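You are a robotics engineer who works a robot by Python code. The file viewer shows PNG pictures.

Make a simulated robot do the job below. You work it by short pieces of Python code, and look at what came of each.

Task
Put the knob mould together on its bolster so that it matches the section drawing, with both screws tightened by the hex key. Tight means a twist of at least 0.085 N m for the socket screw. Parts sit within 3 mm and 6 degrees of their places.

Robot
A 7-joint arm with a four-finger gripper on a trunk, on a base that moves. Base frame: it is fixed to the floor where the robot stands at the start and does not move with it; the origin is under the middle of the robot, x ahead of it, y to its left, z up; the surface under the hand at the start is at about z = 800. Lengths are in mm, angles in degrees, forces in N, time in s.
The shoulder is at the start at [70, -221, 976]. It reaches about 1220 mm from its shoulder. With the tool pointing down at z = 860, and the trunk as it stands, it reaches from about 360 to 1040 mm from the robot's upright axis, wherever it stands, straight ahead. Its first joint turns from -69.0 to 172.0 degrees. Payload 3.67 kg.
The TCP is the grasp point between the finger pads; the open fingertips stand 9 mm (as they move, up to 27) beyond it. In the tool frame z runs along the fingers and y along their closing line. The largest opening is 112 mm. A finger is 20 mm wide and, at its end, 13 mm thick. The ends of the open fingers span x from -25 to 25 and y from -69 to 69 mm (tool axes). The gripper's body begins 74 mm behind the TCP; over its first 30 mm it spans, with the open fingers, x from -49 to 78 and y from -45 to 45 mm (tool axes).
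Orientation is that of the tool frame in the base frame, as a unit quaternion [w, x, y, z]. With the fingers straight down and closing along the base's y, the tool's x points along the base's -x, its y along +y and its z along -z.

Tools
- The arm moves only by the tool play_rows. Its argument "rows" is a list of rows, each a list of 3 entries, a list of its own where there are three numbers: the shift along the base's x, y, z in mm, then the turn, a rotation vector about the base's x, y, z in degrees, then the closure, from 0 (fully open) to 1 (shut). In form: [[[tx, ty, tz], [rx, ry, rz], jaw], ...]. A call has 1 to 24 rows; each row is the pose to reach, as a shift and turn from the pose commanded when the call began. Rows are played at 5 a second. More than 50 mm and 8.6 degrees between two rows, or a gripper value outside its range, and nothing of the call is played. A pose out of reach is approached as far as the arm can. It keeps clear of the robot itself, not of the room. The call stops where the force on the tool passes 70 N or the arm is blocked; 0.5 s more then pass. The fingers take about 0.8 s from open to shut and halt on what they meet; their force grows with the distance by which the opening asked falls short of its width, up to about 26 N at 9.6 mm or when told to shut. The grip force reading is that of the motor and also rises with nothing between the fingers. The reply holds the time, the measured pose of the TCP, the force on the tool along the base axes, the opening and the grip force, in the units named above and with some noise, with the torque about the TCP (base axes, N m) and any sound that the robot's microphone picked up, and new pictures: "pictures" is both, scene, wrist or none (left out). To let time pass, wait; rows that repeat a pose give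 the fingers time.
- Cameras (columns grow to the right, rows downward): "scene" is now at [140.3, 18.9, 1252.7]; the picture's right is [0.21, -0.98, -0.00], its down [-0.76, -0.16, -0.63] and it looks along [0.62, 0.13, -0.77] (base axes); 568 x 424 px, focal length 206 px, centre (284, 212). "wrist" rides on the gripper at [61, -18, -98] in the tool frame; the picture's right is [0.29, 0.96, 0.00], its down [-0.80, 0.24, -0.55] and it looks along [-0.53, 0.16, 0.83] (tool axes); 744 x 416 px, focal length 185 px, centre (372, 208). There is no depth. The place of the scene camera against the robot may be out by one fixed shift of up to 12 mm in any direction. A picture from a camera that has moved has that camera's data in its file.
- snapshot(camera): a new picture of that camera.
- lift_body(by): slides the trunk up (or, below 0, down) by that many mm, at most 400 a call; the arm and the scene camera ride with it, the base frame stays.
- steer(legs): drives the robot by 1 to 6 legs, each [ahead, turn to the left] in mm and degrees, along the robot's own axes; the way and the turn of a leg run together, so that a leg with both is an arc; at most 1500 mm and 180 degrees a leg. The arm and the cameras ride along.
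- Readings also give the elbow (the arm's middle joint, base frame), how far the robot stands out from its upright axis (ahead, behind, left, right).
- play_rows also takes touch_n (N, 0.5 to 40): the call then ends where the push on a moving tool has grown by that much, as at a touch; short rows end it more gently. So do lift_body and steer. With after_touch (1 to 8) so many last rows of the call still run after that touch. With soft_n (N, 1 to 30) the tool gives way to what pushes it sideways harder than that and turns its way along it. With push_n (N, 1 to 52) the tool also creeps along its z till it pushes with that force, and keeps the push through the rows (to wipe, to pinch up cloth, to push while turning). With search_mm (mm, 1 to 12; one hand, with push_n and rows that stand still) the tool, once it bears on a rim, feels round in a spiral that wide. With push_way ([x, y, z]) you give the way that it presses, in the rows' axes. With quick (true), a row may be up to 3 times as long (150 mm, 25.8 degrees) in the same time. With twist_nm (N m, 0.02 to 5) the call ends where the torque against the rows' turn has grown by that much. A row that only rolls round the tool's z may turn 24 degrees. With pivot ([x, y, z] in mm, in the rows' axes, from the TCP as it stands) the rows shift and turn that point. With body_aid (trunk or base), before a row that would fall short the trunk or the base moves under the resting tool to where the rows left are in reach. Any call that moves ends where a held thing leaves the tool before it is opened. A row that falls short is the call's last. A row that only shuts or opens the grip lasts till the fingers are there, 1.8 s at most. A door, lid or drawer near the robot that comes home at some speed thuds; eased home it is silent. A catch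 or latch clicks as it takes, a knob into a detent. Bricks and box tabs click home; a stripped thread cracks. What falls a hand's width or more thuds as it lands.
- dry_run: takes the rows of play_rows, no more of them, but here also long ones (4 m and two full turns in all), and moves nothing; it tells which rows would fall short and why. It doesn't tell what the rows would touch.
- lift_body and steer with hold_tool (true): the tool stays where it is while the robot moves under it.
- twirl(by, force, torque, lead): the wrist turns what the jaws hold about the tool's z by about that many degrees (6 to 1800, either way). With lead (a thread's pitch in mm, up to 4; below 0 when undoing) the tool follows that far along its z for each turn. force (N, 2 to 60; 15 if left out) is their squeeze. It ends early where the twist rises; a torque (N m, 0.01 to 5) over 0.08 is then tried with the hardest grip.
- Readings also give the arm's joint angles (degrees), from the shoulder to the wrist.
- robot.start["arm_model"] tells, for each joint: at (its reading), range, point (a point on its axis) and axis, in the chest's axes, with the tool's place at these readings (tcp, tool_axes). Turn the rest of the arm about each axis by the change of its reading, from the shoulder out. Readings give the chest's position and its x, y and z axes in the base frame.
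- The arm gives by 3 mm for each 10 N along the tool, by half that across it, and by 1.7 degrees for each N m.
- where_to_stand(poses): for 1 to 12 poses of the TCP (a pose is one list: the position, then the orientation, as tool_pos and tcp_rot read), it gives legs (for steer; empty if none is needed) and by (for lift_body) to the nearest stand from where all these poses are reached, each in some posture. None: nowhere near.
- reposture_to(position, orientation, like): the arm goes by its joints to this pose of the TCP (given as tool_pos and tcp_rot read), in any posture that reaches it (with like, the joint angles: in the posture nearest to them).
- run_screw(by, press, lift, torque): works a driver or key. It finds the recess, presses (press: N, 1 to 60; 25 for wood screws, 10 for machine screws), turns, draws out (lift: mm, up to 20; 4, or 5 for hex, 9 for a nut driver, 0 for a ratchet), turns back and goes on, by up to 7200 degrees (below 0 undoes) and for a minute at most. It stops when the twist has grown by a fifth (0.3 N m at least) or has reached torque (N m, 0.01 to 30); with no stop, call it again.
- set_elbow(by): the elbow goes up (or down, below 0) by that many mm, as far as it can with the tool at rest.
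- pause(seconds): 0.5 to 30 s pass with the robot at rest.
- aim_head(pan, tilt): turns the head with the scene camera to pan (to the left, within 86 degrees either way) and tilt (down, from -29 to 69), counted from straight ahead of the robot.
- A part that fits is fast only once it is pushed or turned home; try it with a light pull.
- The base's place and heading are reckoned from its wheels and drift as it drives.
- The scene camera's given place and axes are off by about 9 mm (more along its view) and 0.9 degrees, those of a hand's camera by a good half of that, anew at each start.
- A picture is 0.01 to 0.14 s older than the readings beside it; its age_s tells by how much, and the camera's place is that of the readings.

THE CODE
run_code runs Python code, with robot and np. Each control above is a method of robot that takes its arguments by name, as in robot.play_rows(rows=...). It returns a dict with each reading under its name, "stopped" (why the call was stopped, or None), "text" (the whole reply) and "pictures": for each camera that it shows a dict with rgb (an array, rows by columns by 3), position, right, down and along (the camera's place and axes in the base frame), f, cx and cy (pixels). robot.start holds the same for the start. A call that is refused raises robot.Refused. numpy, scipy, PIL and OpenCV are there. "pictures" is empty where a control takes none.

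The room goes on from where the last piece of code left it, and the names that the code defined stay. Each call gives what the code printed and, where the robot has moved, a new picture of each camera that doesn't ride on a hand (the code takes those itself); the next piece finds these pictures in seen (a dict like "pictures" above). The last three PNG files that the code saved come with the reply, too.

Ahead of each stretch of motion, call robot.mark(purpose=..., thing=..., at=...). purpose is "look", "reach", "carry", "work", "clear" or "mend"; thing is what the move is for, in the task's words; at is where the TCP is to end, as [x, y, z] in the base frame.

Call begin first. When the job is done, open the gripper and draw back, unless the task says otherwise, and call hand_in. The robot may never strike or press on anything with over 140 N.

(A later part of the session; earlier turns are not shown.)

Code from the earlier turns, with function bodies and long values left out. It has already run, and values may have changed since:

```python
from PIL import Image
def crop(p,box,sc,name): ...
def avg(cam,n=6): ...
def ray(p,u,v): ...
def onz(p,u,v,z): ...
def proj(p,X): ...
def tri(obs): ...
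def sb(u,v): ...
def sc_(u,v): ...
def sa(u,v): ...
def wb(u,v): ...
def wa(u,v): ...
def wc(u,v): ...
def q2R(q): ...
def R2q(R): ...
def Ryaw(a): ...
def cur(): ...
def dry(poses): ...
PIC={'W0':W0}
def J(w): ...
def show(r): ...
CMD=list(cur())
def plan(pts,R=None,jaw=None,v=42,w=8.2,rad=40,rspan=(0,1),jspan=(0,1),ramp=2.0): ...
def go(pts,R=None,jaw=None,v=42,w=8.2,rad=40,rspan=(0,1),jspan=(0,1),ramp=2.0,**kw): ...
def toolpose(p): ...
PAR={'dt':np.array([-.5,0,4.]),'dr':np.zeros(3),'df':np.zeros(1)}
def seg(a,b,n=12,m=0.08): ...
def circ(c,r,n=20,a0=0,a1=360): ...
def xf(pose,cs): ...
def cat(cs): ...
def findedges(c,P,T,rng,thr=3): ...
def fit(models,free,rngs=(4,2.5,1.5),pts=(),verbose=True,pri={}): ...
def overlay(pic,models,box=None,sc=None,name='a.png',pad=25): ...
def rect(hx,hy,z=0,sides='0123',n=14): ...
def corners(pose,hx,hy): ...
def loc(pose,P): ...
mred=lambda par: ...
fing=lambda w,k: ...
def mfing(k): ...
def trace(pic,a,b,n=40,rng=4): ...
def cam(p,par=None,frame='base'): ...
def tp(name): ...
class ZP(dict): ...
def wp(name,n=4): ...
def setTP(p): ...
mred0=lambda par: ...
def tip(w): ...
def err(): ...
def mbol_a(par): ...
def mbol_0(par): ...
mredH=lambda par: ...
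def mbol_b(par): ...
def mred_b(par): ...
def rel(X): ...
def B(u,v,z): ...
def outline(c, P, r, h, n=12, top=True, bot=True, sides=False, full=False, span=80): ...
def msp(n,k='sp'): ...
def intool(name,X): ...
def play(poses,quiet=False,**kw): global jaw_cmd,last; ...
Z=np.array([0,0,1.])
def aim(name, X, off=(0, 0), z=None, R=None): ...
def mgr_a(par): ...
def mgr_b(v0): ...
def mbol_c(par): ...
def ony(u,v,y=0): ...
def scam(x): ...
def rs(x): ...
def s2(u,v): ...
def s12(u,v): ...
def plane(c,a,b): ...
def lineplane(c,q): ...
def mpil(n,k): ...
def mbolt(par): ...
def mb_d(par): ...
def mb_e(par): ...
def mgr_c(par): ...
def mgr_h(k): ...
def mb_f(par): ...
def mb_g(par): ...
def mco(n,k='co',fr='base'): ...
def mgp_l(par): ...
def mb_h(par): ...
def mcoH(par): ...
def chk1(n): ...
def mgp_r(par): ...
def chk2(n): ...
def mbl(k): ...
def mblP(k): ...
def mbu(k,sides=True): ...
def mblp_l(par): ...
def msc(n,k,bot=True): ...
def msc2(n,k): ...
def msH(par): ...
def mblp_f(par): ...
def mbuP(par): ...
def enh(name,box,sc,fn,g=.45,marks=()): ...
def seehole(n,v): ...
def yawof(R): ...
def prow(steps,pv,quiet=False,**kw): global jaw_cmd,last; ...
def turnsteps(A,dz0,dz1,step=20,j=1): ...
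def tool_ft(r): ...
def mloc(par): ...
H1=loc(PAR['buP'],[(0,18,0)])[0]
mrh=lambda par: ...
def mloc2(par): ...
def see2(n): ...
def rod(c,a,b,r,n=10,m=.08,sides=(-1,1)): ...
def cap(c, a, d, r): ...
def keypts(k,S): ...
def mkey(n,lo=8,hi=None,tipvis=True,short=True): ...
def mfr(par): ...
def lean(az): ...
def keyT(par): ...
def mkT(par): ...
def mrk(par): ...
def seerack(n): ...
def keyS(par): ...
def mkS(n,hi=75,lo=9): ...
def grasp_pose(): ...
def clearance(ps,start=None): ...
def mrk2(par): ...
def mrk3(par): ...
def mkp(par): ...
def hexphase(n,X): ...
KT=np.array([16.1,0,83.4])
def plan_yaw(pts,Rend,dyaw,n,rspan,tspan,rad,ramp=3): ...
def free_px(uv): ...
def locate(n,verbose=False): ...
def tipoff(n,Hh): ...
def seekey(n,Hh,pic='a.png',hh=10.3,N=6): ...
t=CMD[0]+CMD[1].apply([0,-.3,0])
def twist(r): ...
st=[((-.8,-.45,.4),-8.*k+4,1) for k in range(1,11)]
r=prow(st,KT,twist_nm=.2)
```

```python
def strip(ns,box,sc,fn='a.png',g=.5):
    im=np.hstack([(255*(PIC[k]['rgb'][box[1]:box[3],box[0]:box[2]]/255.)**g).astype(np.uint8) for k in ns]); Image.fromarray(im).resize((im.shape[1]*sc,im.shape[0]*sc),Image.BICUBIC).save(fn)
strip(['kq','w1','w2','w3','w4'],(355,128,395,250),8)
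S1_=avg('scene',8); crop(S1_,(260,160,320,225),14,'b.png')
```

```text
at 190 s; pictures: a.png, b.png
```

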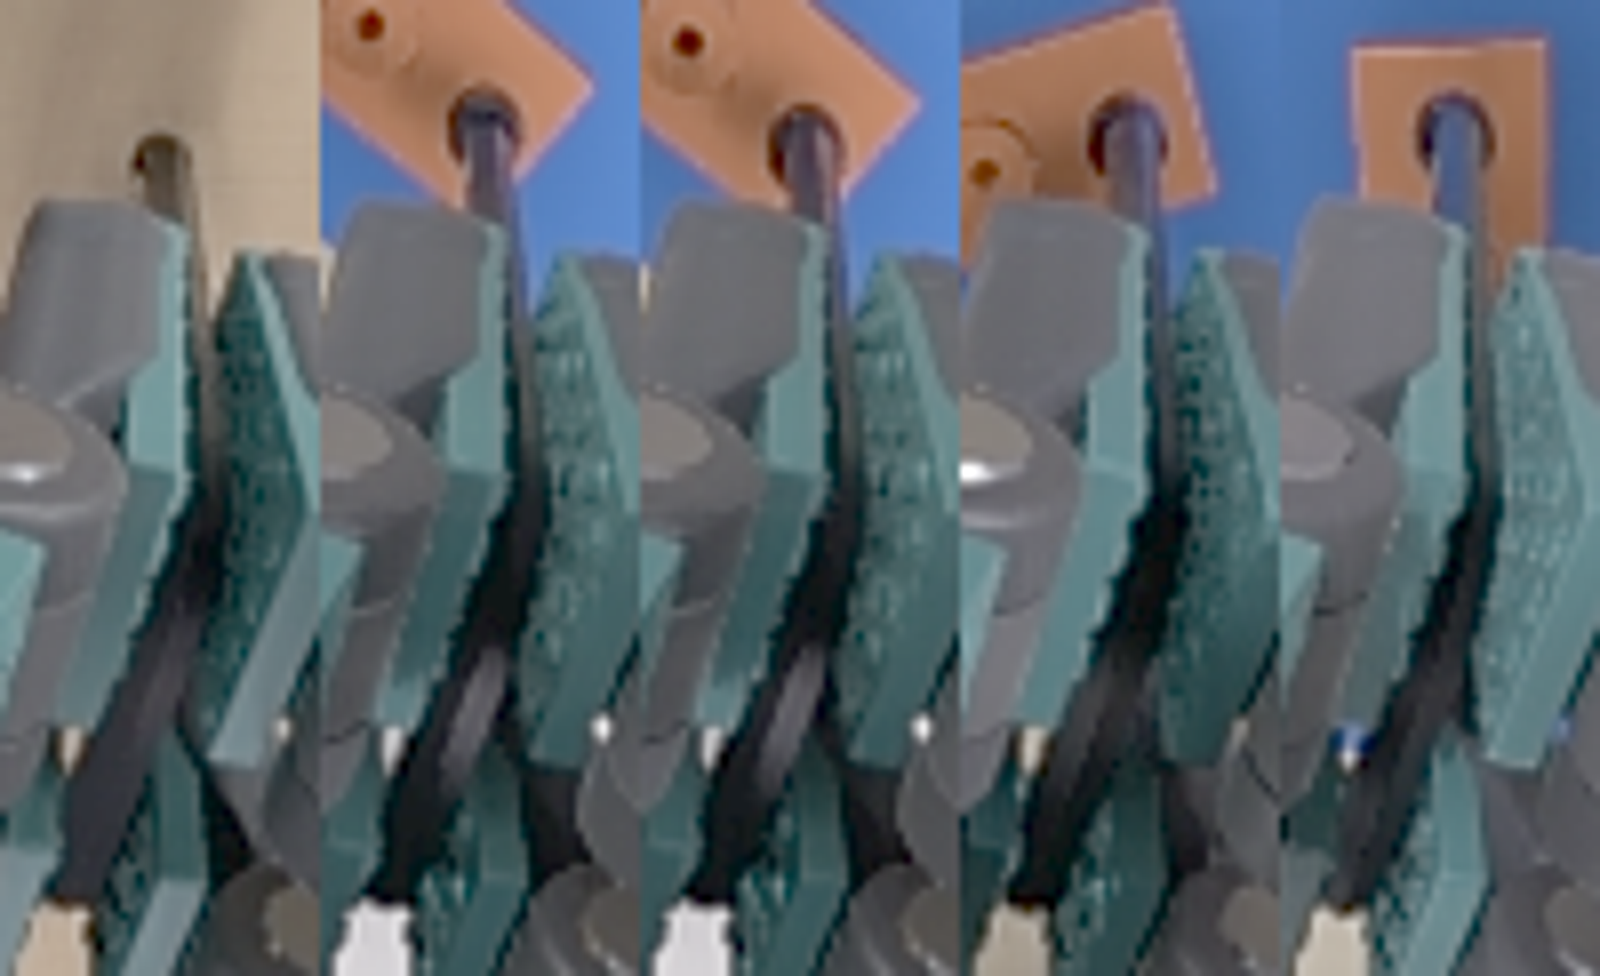

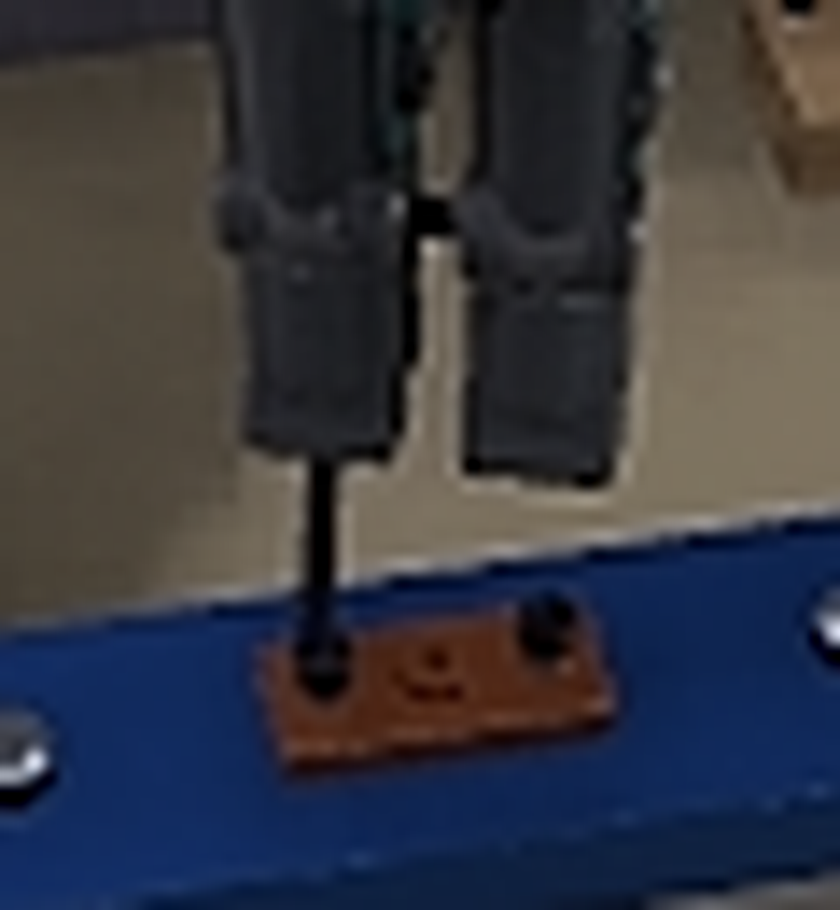

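```python
st=[((.15*min(1,k/3),.7*min(1,k/3),-min(2.2,.5*k)-.02*k),-8.1*k+4,1) for k in range(1,25)]
r=prow(st,KT,twist_nm=.2); print(twist(r),r['joint angles']); d=seekey('w5',H1)
```

```text
t 194.8 pos [422.5, 92.1, 989.5] yaw/tilt [82.87  0.18 -0.31] F [0.1, 1.2, 8.4] T [-0.1, 0.04, -0.01] w 4.9 g 23.6 stop: None
    ["joints allow a turn about the tool's z of: [10.0, -360.0]"]
    cmd pivot [418.9  77.3 903.6]
-0.009 [159.3, 11.4, 57.0, 124.9, 151.5, 56.6, 168.3]
w5 tip - hole top [ 0.49 -0.41  7.8 ] track [ 1.48 -0.2   2.35]
at 195 s; pictures: scene, a.png
```

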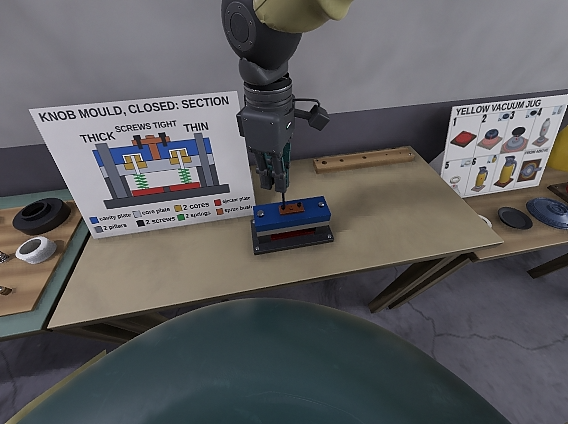

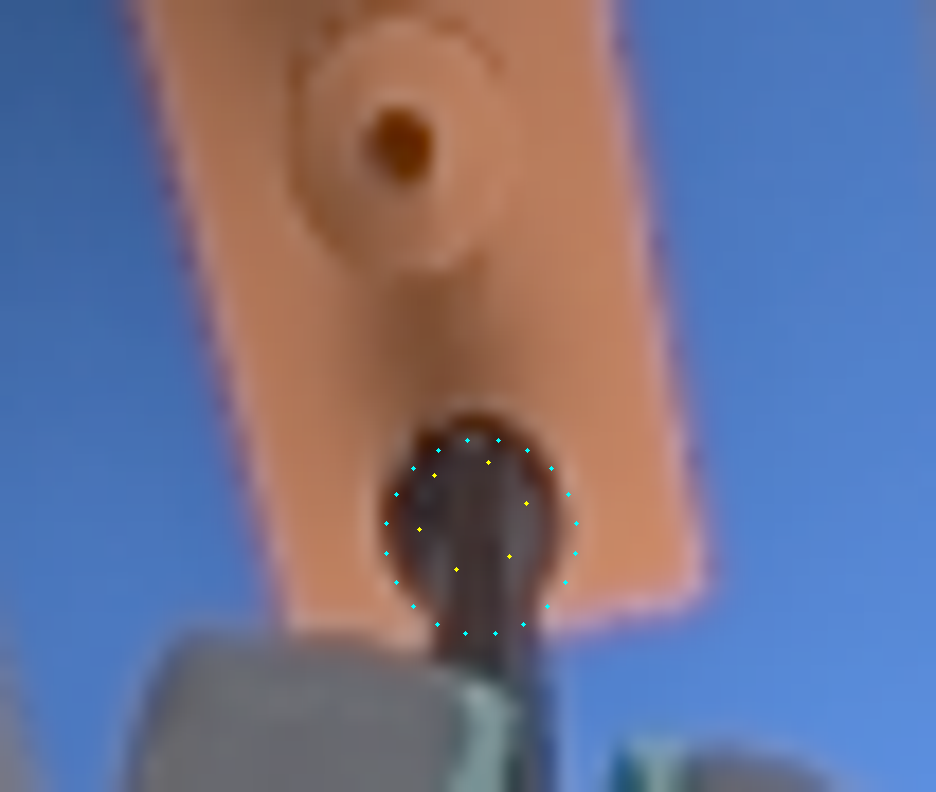

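```python
def back(A=360,lift=8.5,dxy=(0,0)):
    st=[((0,0,lift*.6),0,1),((0,0,lift),0,1)]+[((dxy[0]*a/A,dxy[1]*a/A,lift),a,1) for s,a,j in turnsteps(A,0,0,20)]
    return prow(st,KT,quick=True)
r=back(); print(r['joint angles']); d=seekey('w6',H1,N=10)
```

```text
t 199.3 pos [421.0, 92.6, 996.6] yaw/tilt [82.46  0.23  0.26] F [0.0, 0.1, 0.4] T [0.01, 0.01, 0.0] w 4.9 g 24.5 stop: None
    ["joints allow a turn about the tool's z of: [360.0, -20.0]"]
    cmd pivot [418.9  77.3 912.1]
[105.2, 19.2, 108.3, 124.6, 115.5, 99.9, -152.4]
w6 tip - hole top [ 0.28 -0.23 13.84] track [ 1.27 -0.02 -0.1 ]
at 199 s; pictures: scene, a.png
```

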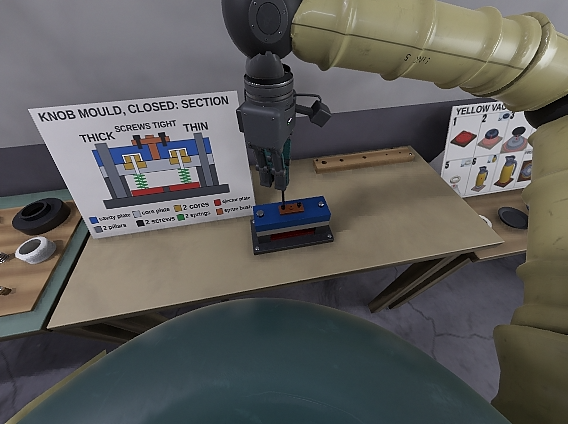

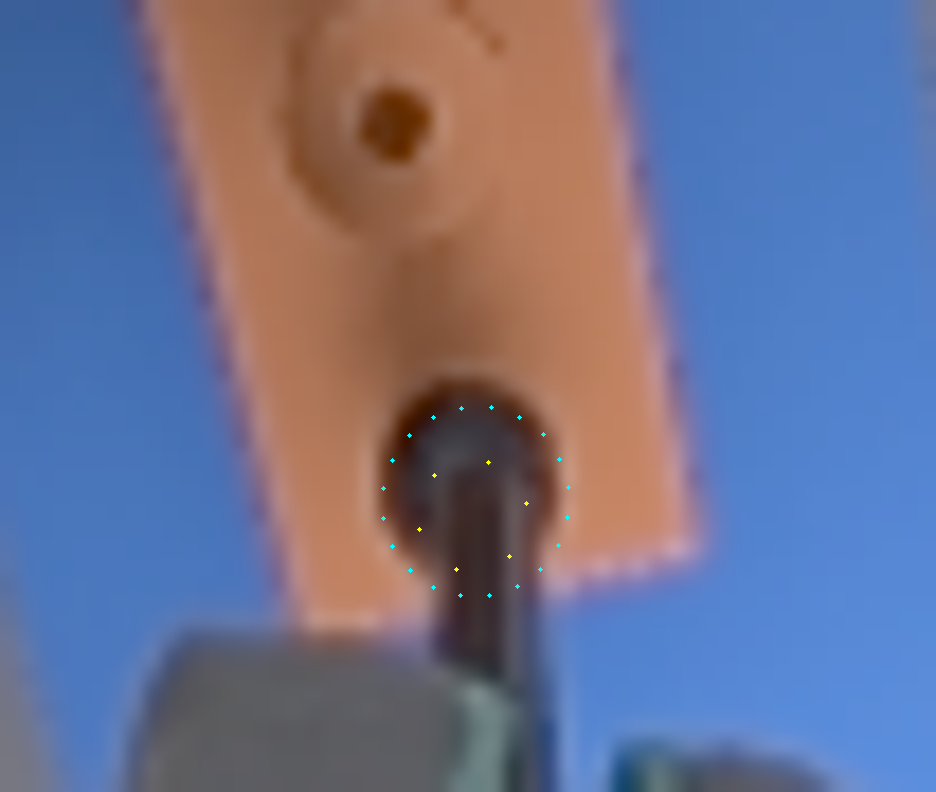

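```python
def setin(dz,dxy=(0,0),tn=6):
    n=int(np.ceil(dz/2.2)); return prow([((dxy[0],dxy[1],-dz*k/n),0,1) for k in range(1,n+1)],KT,touch_n=tn)
r=setin(8.5,(.3,0)); d=seekey('w7',H1)
```

```text
t 200.9 pos [421.6, 93.2, 989.7] yaw/tilt [82.3  -0.01  0.16] F [0.4, 0.2, 1.4] T [-0.02, -0.02, -0.02] w 4.9 g 24.1 stop: stopped in row 4: the force on the tool changed by as much as was asked; the commanded pose now lies on the row's line, as far along as the tool got
    ["joints allow a turn about the tool's z of: [360.0, -20.0]", "stopped in row 4: the force on the tool changed by as much as was asked; the commanded pose now lies on the row's line, as far along as the tool got"]
    cmd pivot [419.2  77.3 906.3]
w7 tip - hole top [ 0.19 -0.79  7.61] track [ 0.88 -0.58 -0.47]
at 201 s; pictures: scene, a.png
```

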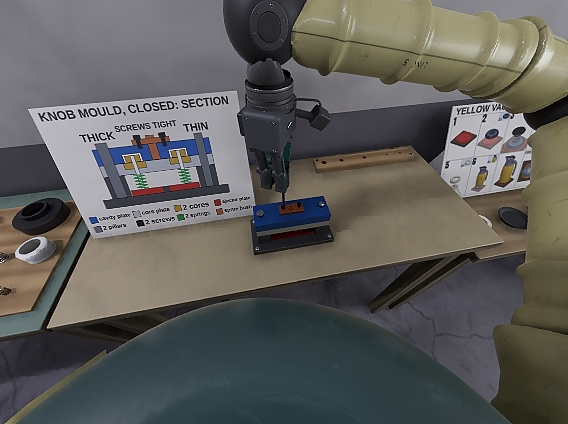

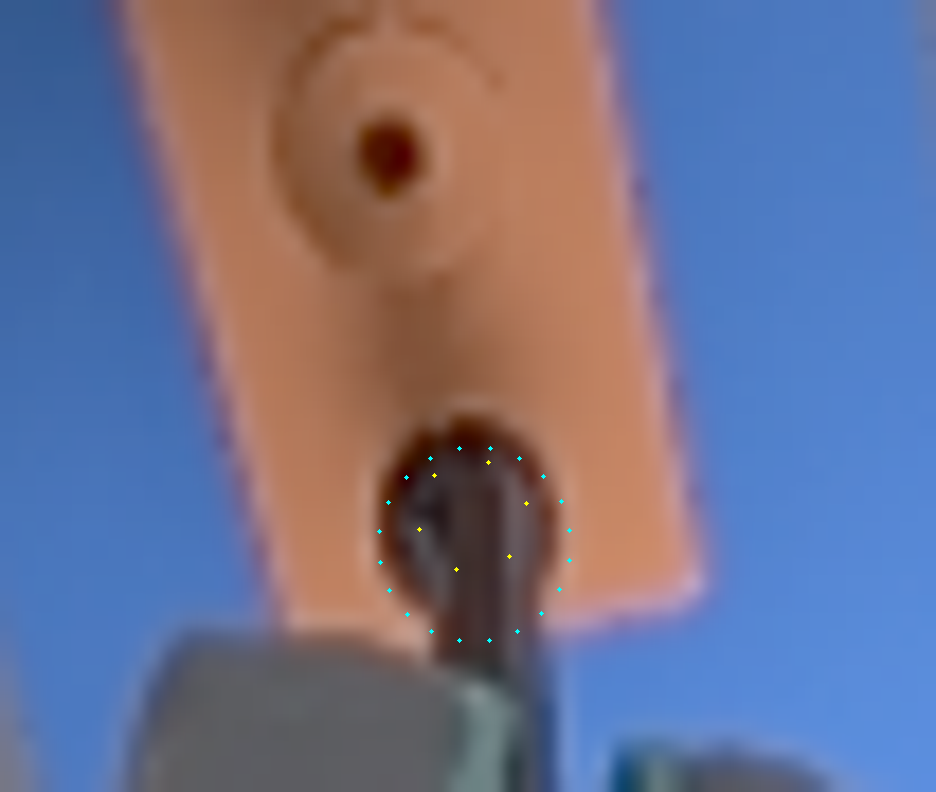

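```python
def headfit(n,Hh,other=None,oh=10.3):
    c=cam(n); d_=c['position'][:2]-Hh[:2]; a=np.degrees(np.arctan2(d_[1],d_[0])); w_=np.r_[d_/np.linalg.norm(d_),0]; s_=np.cross(Z,w_)
    PAR['hx']=np.array([0,4.,4.7])
    fit([(n,'base',lambda par:[circ(Hh+s_*par['hx'][0]+Z*par['hx'][1],par['hx'][2],20,a-80,a+80)])],{'hx':[1,3,.03]},rngs=(1.5,1.0),verbose=False)
    PAR['dot']=PAR['buP'][:3]+3.6*Z; fit([(n,'base',lambda par:[circ(par['dot'],1.7,12)])],{'dot':[1,1,.01]},rngs=(1.5,1.0),verbose=False); dd=PAR['dot']-PAR['buP'][:3]
    k=(c['position'][2]-Hh[2])/np.linalg.norm(d_)
    return dict(side=round(PAR['hx'][0]-dd@s_,2),under_head=round(PAR['hx'][1],2),corr=round(PAR['hx'][1]+k*(dd@w_),2))
for n in('w1','w2','w3','w5','w6','w7'): print(n,headfit(n,H1))
for n in('kq','w1','w2','w3','w4','w5','w6','w7'):
    g=PIC[n]['rgb'].astype(float)[...,0]; print(n,g[151:153,370:384].mean(0).round())
S2_=avg('scene',10); im=np.hstack([S1_['rgb'][195:220,272:308],S2_['rgb'][195:220,272:308]]); crop(im,(0,0,72,25),22,'a.png')
```

```text
w1 {'side': np.float64(0.08), 'under_head': np.float64(5.13), 'corr': np.float64(5.14)}
w2 {'side': np.float64(0.09), 'under_head': np.float64(5.83), 'corr': np.float64(6.11)}
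w3 {'side': np.float64(-0.21), 'under_head': np.float64(7.58), 'corr': np.float64(6.05)}
w5 {'side': np.float64(0.32), 'under_head': np.float64(3.72), 'corr': np.float64(4.98)}
w6 {'side': np.float64(0.29), 'under_head': np.float64(2.95), 'corr': np.float64(3.67)}
w7 {'side': np.float64(0.27), 'under_head': np.float64(3.1), 'corr': np.float64(4.18)}
kq [ 80.  71.  67.  38.  31.  30.  29.  46.  62.  82. 116. 114. 116. 120.]
w1 [115. 126. 127.  62.  30.  28.  27.  36.  40.  42.  42.  33.  30.  30.]
w2 [120. 122. 110.  68.  37.  26.  24.  32.  62.  62. 119.  70.  42.  34.]
w3 [ 60.  69.  72.  57.  39.  37.  36.  32.  42.  44.  88. 100. 105. 104.]
w4 [105. 104. 104. 100.  52.  27.  22.  24.  30.  44.  57.  77.  84.  86.]
w5 [156. 156. 142.  98.  50.  28.  28.  26.  42.  59. 147. 154. 150. 141.]
w6 [160. 147. 143. 124.  57.  23.  24.  21.  42.  36.  64.  64.  51.  47.]
w7 [158. 157. 132.  91.  48.  28.  28.  25.  46.  58. 131. 155. 152. 141.]
at 201 s; pictures: a.png
```

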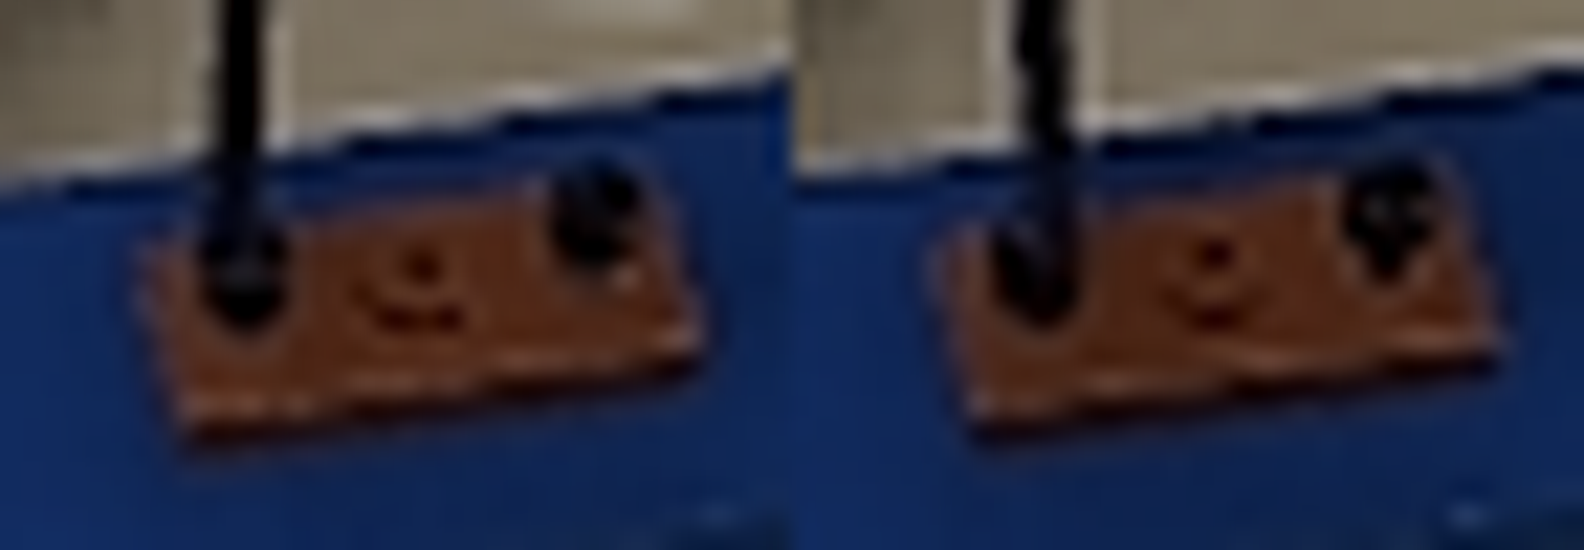

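```python
KT=np.array([16.1,.5,83.4])
def turn(A,dz0,dz1,dxy=(0,0),step=8.3,tw=.13,**kw):
    st=turnsteps(A,0,dz1,step); st=[((dxy[0]*min(1,(i+1)/2),dxy[1]*min(1,(i+1)/2),s[2]+dz0*min(1,(i+1)/2)),a,j) for i,(s,a,j) in enumerate(st)]
    r=prow(st,KT,twist_nm=tw,**kw); print('twist',twist(r)); return r
r=turn(-180,-1.8,-.7,(.7,0)); d=seekey('w8',H1,hh=8.5); print(headfit('w8',H1))
```

```text
t 205.8 pos [416.0, 62.1, 987.6] yaw/tilt [-97.38   0.1   -0.24] F [0.7, -1.3, -2.2] T [-0.07, 0.0, -0.03] w 4.9 g 23.9 stop: None
    ["joints allow a turn about the tool's z of: [190.0, -200.0]"]
    cmd pivot [419.4  77.4 903.8]
twist -0.016
w8 tip - hole top [0.56 0.09 4.56] track [ 1.04  0.24 -1.01]
{'side': np.float64(-0.4), 'under_head': np.float64(6.1), 'corr': np.float64(5.25)}
at 206 s; pictures: scene, a.png
```

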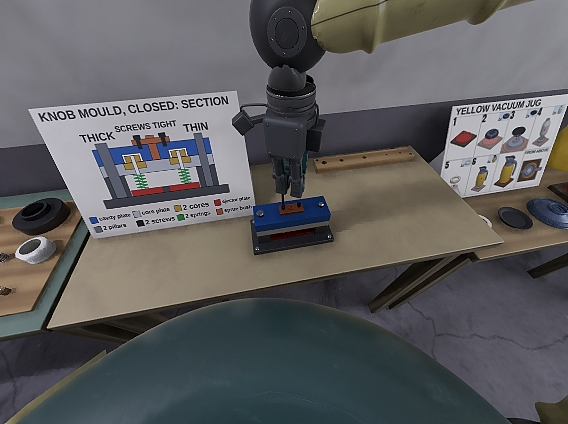

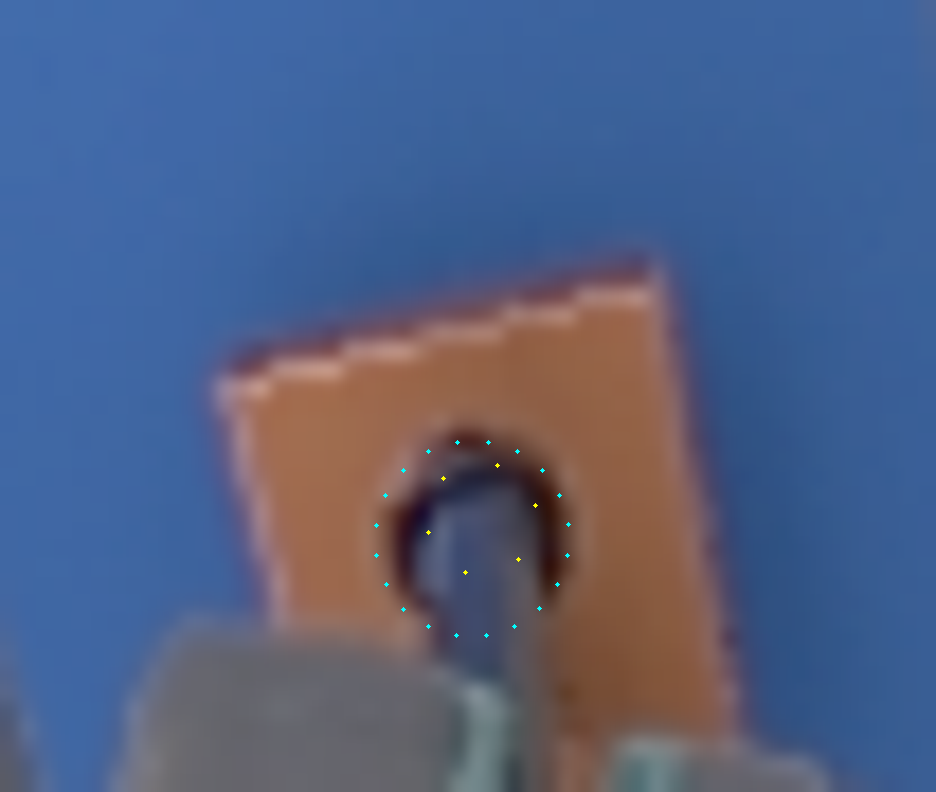

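```python
r=turn(-174,-2.0,-.7,(0,-.3)); d=seekey('w9',H1,hh=8.5); print(headfit('w9',H1),r['joint angles'])
```

```text
t 210.6 pos [419.3, 93.2, 985.9] yaw/tilt [88.54  0.24 -0.08] F [-1.0, -0.6, 0.1] T [-0.06, 0.14, -0.01] w 4.9 g 24.0 stop: None
    ["joints allow a turn about the tool's z of: [20.0, -360.0]"]
    cmd pivot [419.4  77.1 901.1]
twist 0.005
w9 tip - hole top [ 0.08 -0.93  2.85] track [ 0.56 -0.49 -0.03]
{'side': np.float64(0.22), 'under_head': np.float64(3.04), 'corr': np.float64(2.99)} [157.1, 12.8, 58.8, 125.3, 148.8, 57.3, 165.5]
at 211 s; pictures: scene, a.png
```

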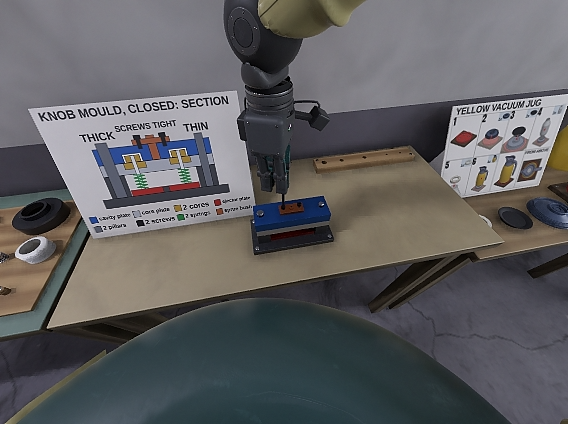

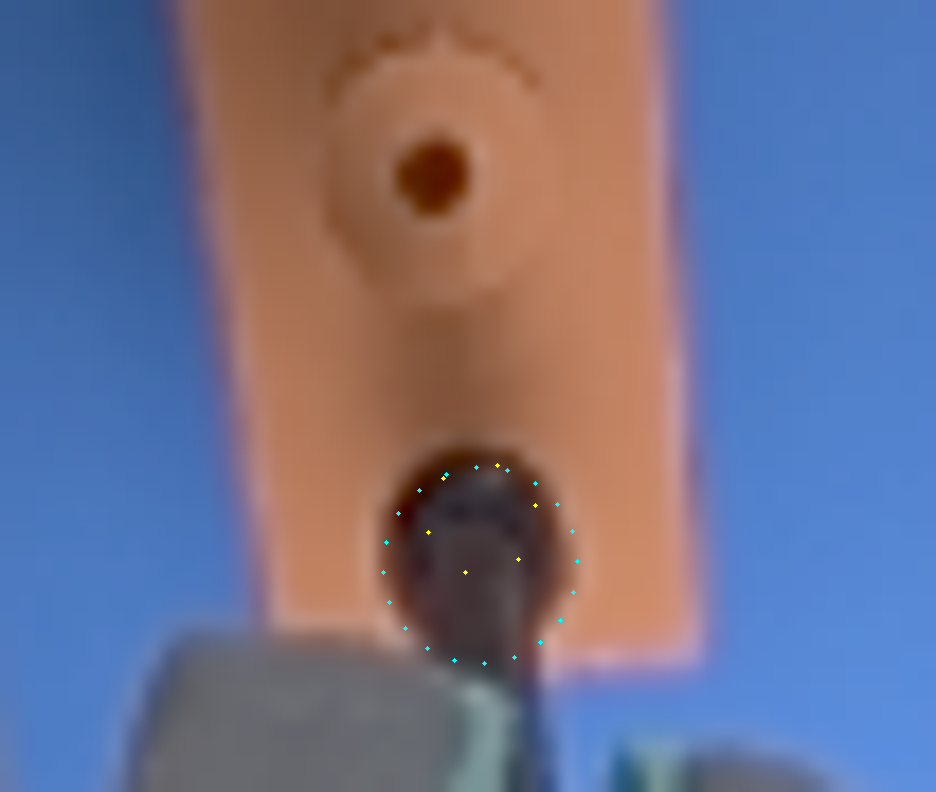

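```python
r=back(360,8.2,(0,.3)); d=seekey('w10',H1,'b.png',hh=7.8); print(headfit('w10',H1))
r=setin(8.2,(0,0),5); d=seekey('w11',H1,hh=7.8)
```

```text
t 215.2 pos [420.4, 93.4, 994.3] yaw/tilt [88.54 -0.08  0.24] F [0.2, 0.3, -0.5] T [0.02, 0.02, 0.01] w 4.9 g 23.8 stop: None
    ["joints allow a turn about the tool's z of: [360.0, -20.0]"]
    cmd pivot [419.4  77.4 909.3]
w10 tip - hole top [-0.4   0.73 11.31] track [0.08 0.88 0.23]
{'side': np.float64(0.26), 'under_head': np.float64(3.33), 'corr': np.float64(3.41)}
t 216.4 pos [419.9, 93.9, 989.3] yaw/tilt [88.38 -0.    0.32] F [-1.4, -0.3, 1.6] T [-0.01, -0.02, 0.01] w 4.9 g 24.1 stop: stopped in row 4: the force on the tool changed by as much as was asked; the commanded pose now lies on the row's line, as far along as the tool got
    ["joints allow a turn about the tool's z of: [360.0, -20.0]", "stopped in row 4: the force on the tool changed by as much as was asked; the commanded pose now lies on the row's line, as far along as the tool got"]
    cmd pivot [419.4  77.4 905.8]
w11 tip - hole top [-0.42  0.44  6.07] track [ 0.06  0.58 -1.56]
at 216 s; pictures: scene, b.png, a.png
```

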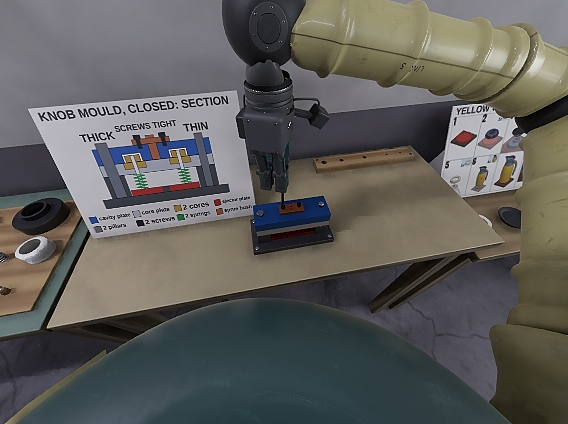

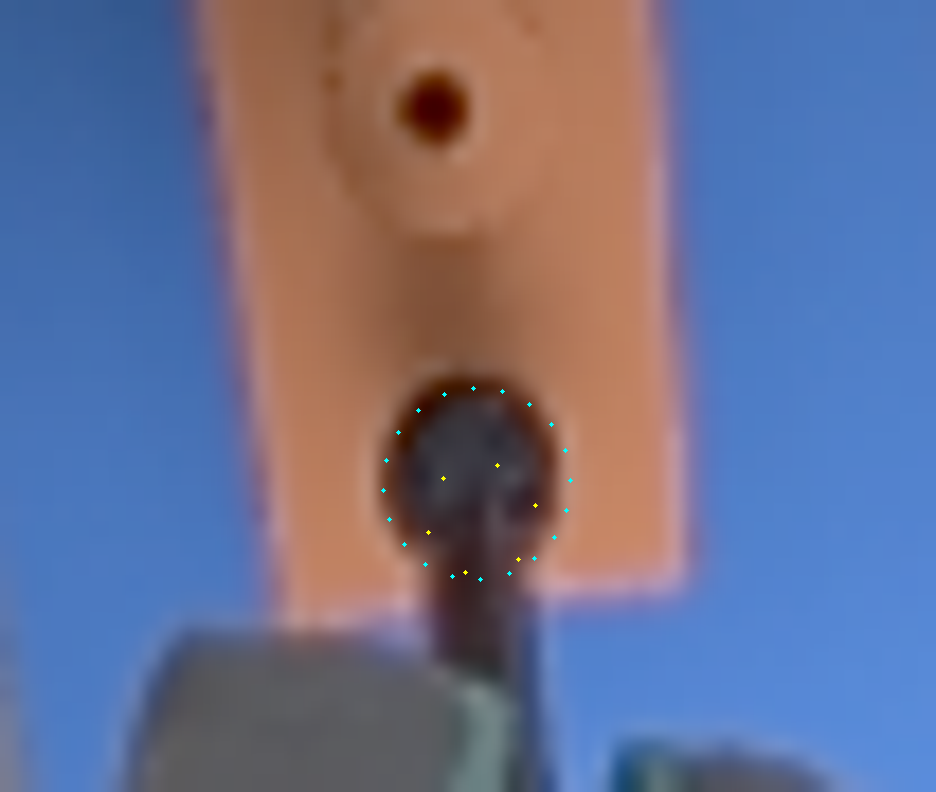

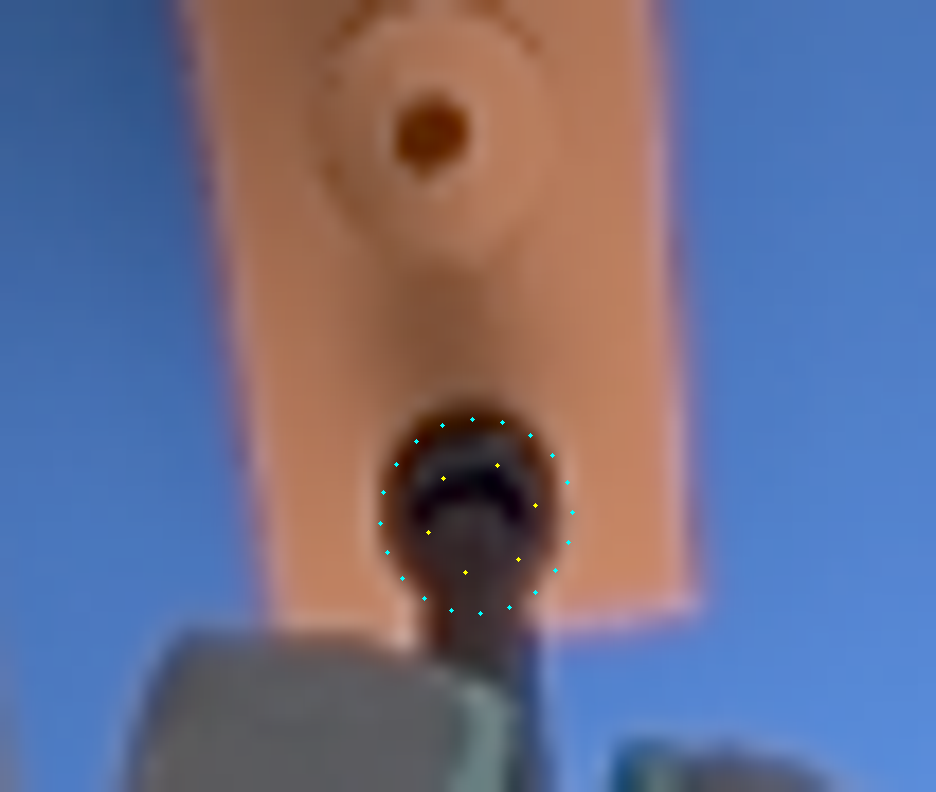

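```python
strip(['w1','w6','w8','w9','w10','w11'],(355,128,392,255),7)
for n in('kq','w1','w3','w4','w5','w6','w7','w8','w9','w10','w11'):
    g=PIC[n]['rgb'].astype(float)[...,0]; print(n,g[234:248,364:366].mean(1).round())
```

```text
kq [  8.  10.   9.   9.  11.  10.  12.  56. 150. 120. 108. 106. 133. 140.]
w1 [  2.   2.   2.   2.   2.   1.   3.  68. 185. 152. 138. 137. 178. 188.]
w3 [  2.   2.   2.   2.   2.   1.   0.  16.  64.  80.  83.  84. 106. 103.]
w4 [  5.   7.   6.   6.   5.   4.   2.  22.  84. 124. 105. 111. 138. 138.]
w5 [ 4.  4.  5.  8.  6.  6.  9.  6.  4. 14. 55. 64. 76. 81.]
w6 [  3.   4.   4.   6.   4.   4.   8.   6.   4.  33. 107. 128. 159. 169.]
w7 [  3.   4.   5.   6.   6.  10.  10.   8.   7.  18.  66.  93. 125. 142.]
w8 [  2.   2.   3.   3.   5.   7.   8.   8.   7.  29.  94. 114. 139. 136.]
w9 [  7.   6.   8.   8.   8.  14.  12.  14.  16.  29.  82. 120. 148. 146.]
w10 [  6.   6.   7.   8.   8.  12.  12.  14.  16.  30.  84. 114. 140. 148.]
w11 [  7.   6.   6.   7.   8.  12.  12.  14.  16.  27.  76. 113. 140. 147.]
at 216 s; pictures: a.png
```

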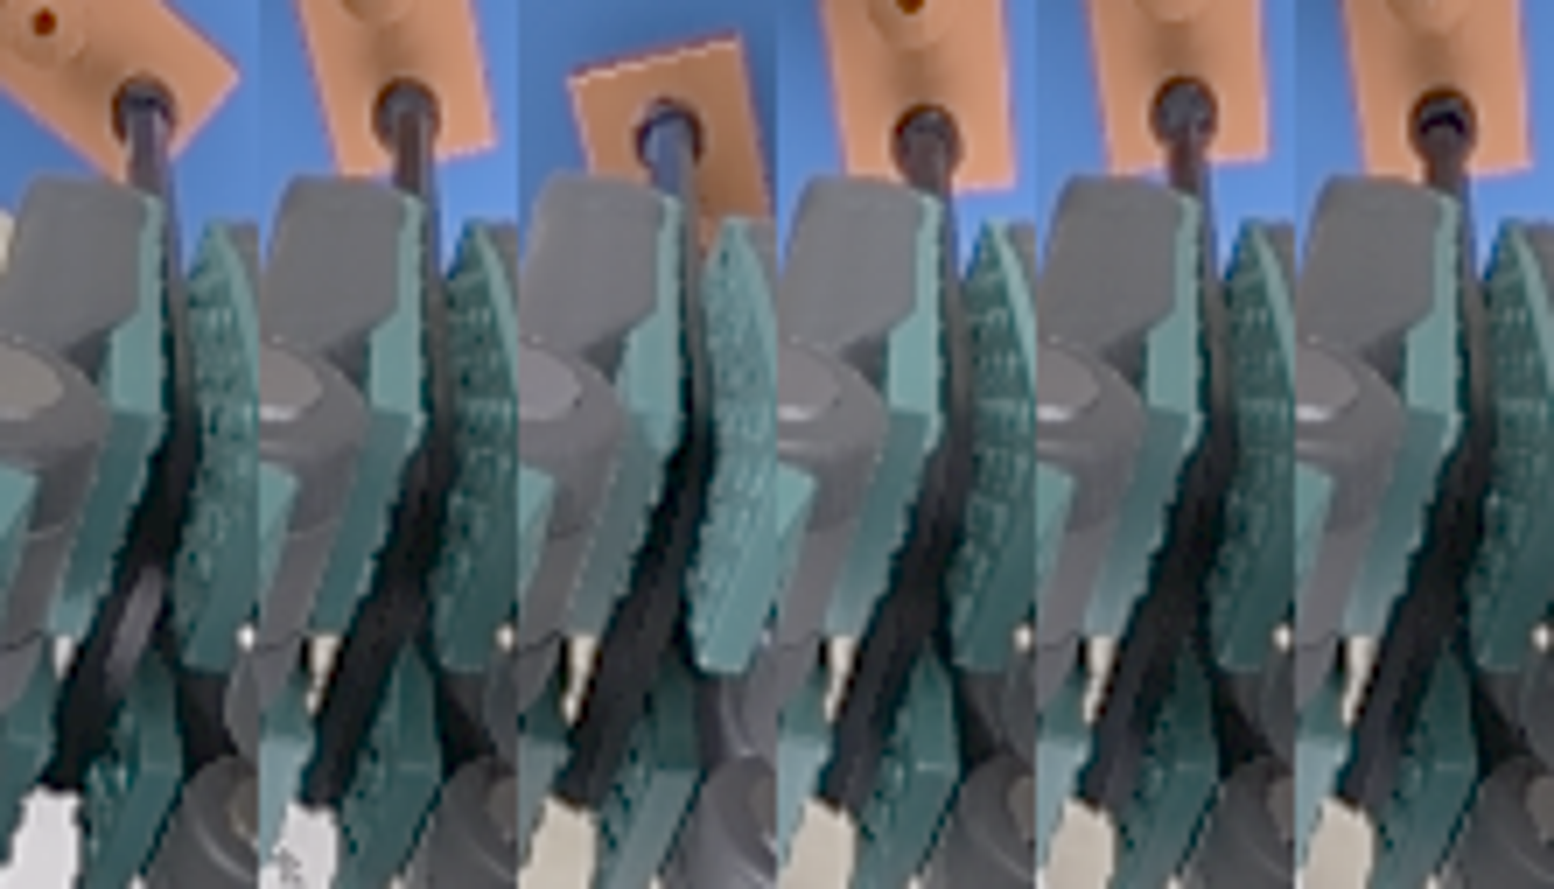

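```python
KT=np.array([14.45,.3,81.4])
r=prow([((0,-.9,1.2),0,1),((.15,-1.7,.8),0,1),((.15,-1.7,-1.2),0,1),((.15,-1.7,-3),0,1),((.15,-1.7,-4.6),0,1)],KT,touch_n=3.5)
d=seekey('w12',H1,hh=8.7)
def slid(n):
    g=PIC[n]['rgb'].astype(float)[234:256,364:366].mean((1,2)); i=np.argmax(g>.45*g[-8:].mean()+5); return round(234+i-(g[i]-.45*g[-8:].mean()-5)/(g[i]-g[i-1]),2)
print([slid(n) for n in('w1','w6','w11','w12')])
```

```text
t 217.8 pos [420.3, 92.8, 985.2] yaw/tilt [88.38 -0.    0.32] F [0.2, 1.1, 2.0] T [0.05, 0.01, 0.0] w 4.9 g 24.5 stop: None
    ["joints allow a turn about the tool's z of: [360.0, -20.0]"]
    cmd pivot [419.8  77.3 903.2]
w12 tip - hole top [-0.17  0.47  4.8 ] track [-0.09  0.67 -0.23]
[np.float64(241.11), np.float64(243.53), np.float64(243.73), np.float64(243.79)]
at 218 s; pictures: scene, a.png
```

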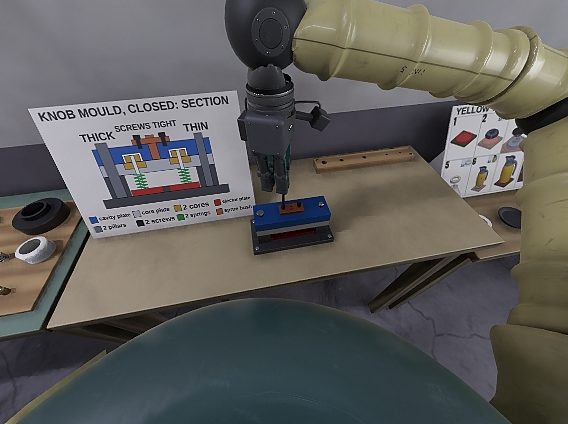

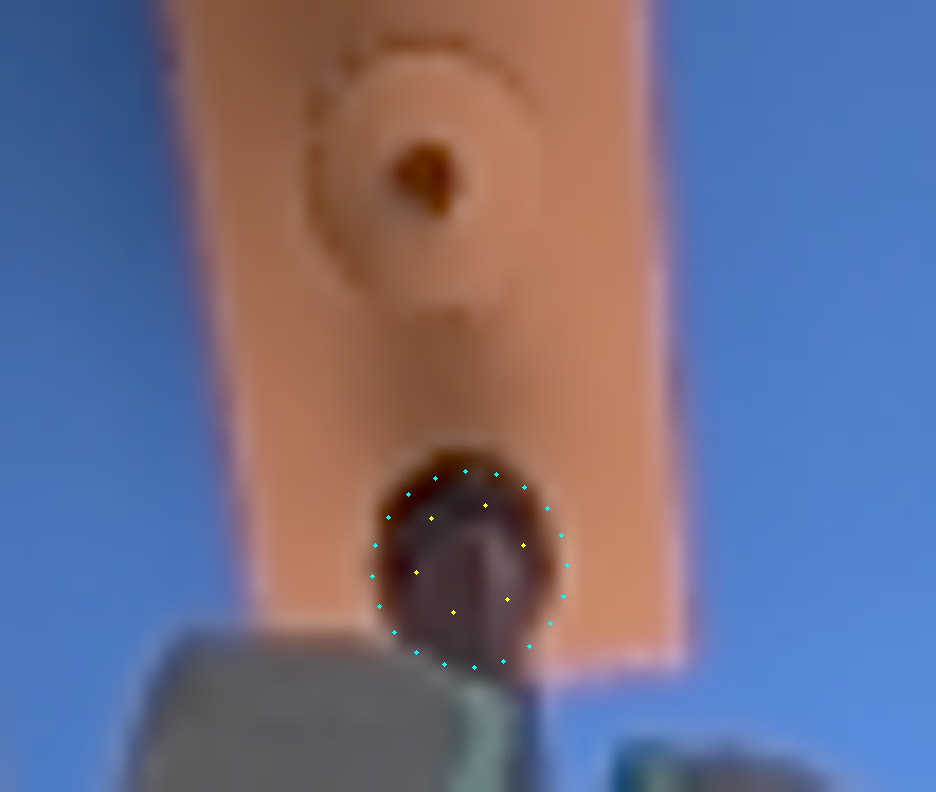

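```python
r=turn(-360,0,-1.0,step=16.5,quick=True); d=seekey('w13',H1,'b.png',hh=7.8); print(slid('w13'))
if not r['stopped']:
    dref=d.copy()
    r=back(360,7.5); d=seekey('w14',H1,hh=7.8,N=10); print(d-dref)
```

```text
t 223.0 pos [420.8, 91.8, 982.9] yaw/tilt [88.54  0.   -0.16] F [-1.6, -0.6, 0.4] T [-0.09, 0.13, -0.02] w 4.9 g 24.2 stop: None
    ["joints allow a turn about the tool's z of: [20.0, -360.0]"]
    cmd pivot [419.8  77.3 902.2]
twist 0.003
w13 tip - hole top [ 0.3  -0.03  3.03] track [ 0.38  0.18 -1.  ]
243.99
t 227.7 pos [420.4, 91.6, 990.9] yaw/tilt [88.54  0.32  0.17] F [-0.2, 0.5, -0.5] T [-0.02, 0.02, 0.01] w 4.9 g 24.4 stop: None
    ["joints allow a turn about the tool's z of: [360.0, -20.0]"]
    cmd pivot [419.8  77.3 909.7]
w14 tip - hole top [-0.34 -0.7  10.38] track [-0.25 -0.5  -1.15]
[-0.63275271 -0.67646441  7.34255634]
at 228 s; pictures: scene, b.png, a.png
```

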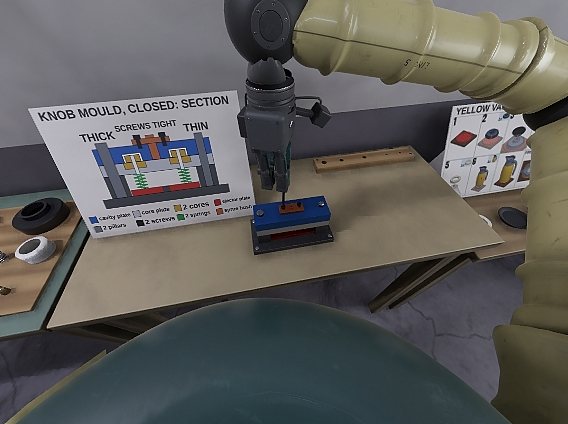

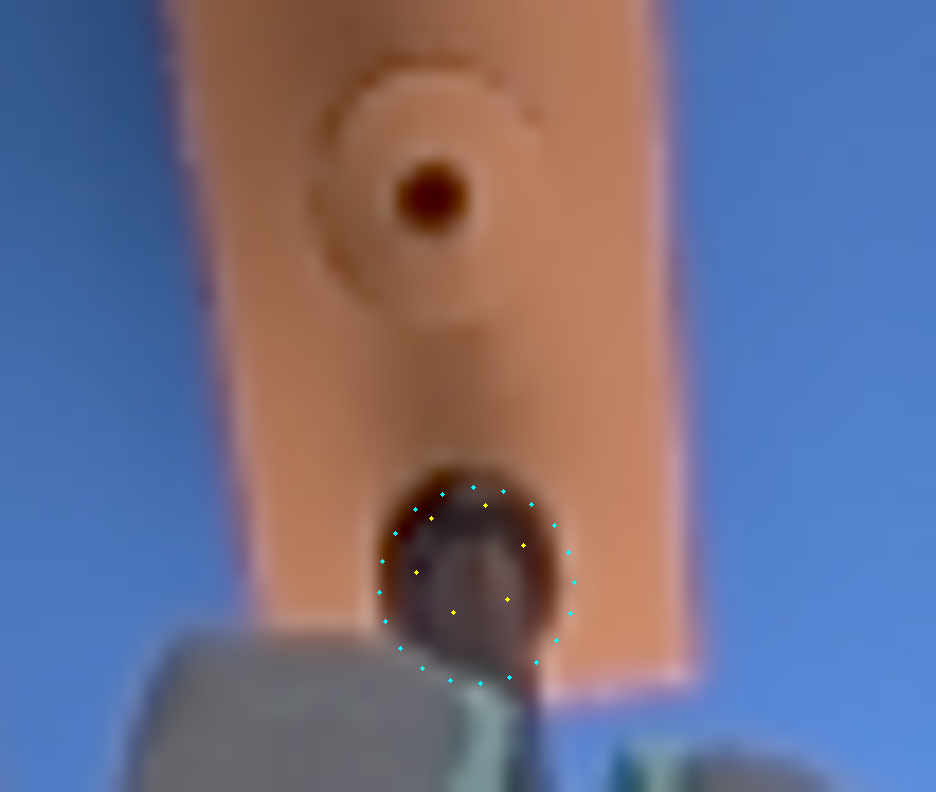

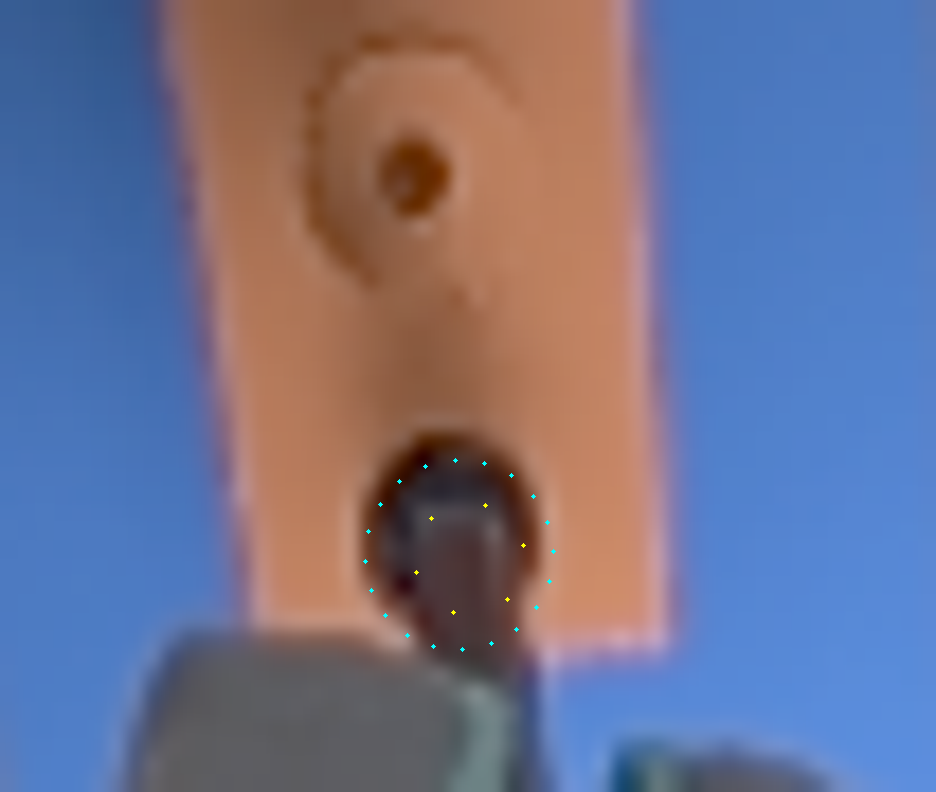

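```python
r=setin(7.0,(.5,.1),3.5); d=seekey('w15',H1,'b.png',hh=7.8); print(slid('w15'))
if d[2]<5.2:
    r=turn(-360,-.3,-1.0,(-.3,0),step=16.5,quick=True,tw=.1); d=seekey('w16',H1,hh=6.8); print(slid('w16'))
```

```text
t 228.8 pos [419.9, 91.4, 985.3] yaw/tilt [88.54  0.16  0.16] F [-0.3, 0.6, 0.2] T [-0.01, 0.01, 0.01] w 4.9 g 24.1 stop: None
    ["joints allow a turn about the tool's z of: [360.0, -20.0]"]
    cmd pivot [420.3  77.4 902.7]
w15 tip - hole top [ 0.03 -0.1   4.34] track [-0.38 -0.   -0.19]
244.26
t 233.7 pos [419.5, 92.5, 982.9] yaw/tilt [88.54 -0.41  0.24] F [1.7, 1.1, 4.0] T [0.01, -0.11, 0.07] w 4.9 g 23.9 stop: None
    ["joints allow a turn about the tool's z of: [20.0, -360.0]"]
    cmd pivot [420.   77.4 901.4]
twist 0.046
w16 tip - hole top [-0.62  0.33  1.75] track [-0.73  0.43 -1.48]
244.65
at 234 s; pictures: scene, b.png, a.png
```

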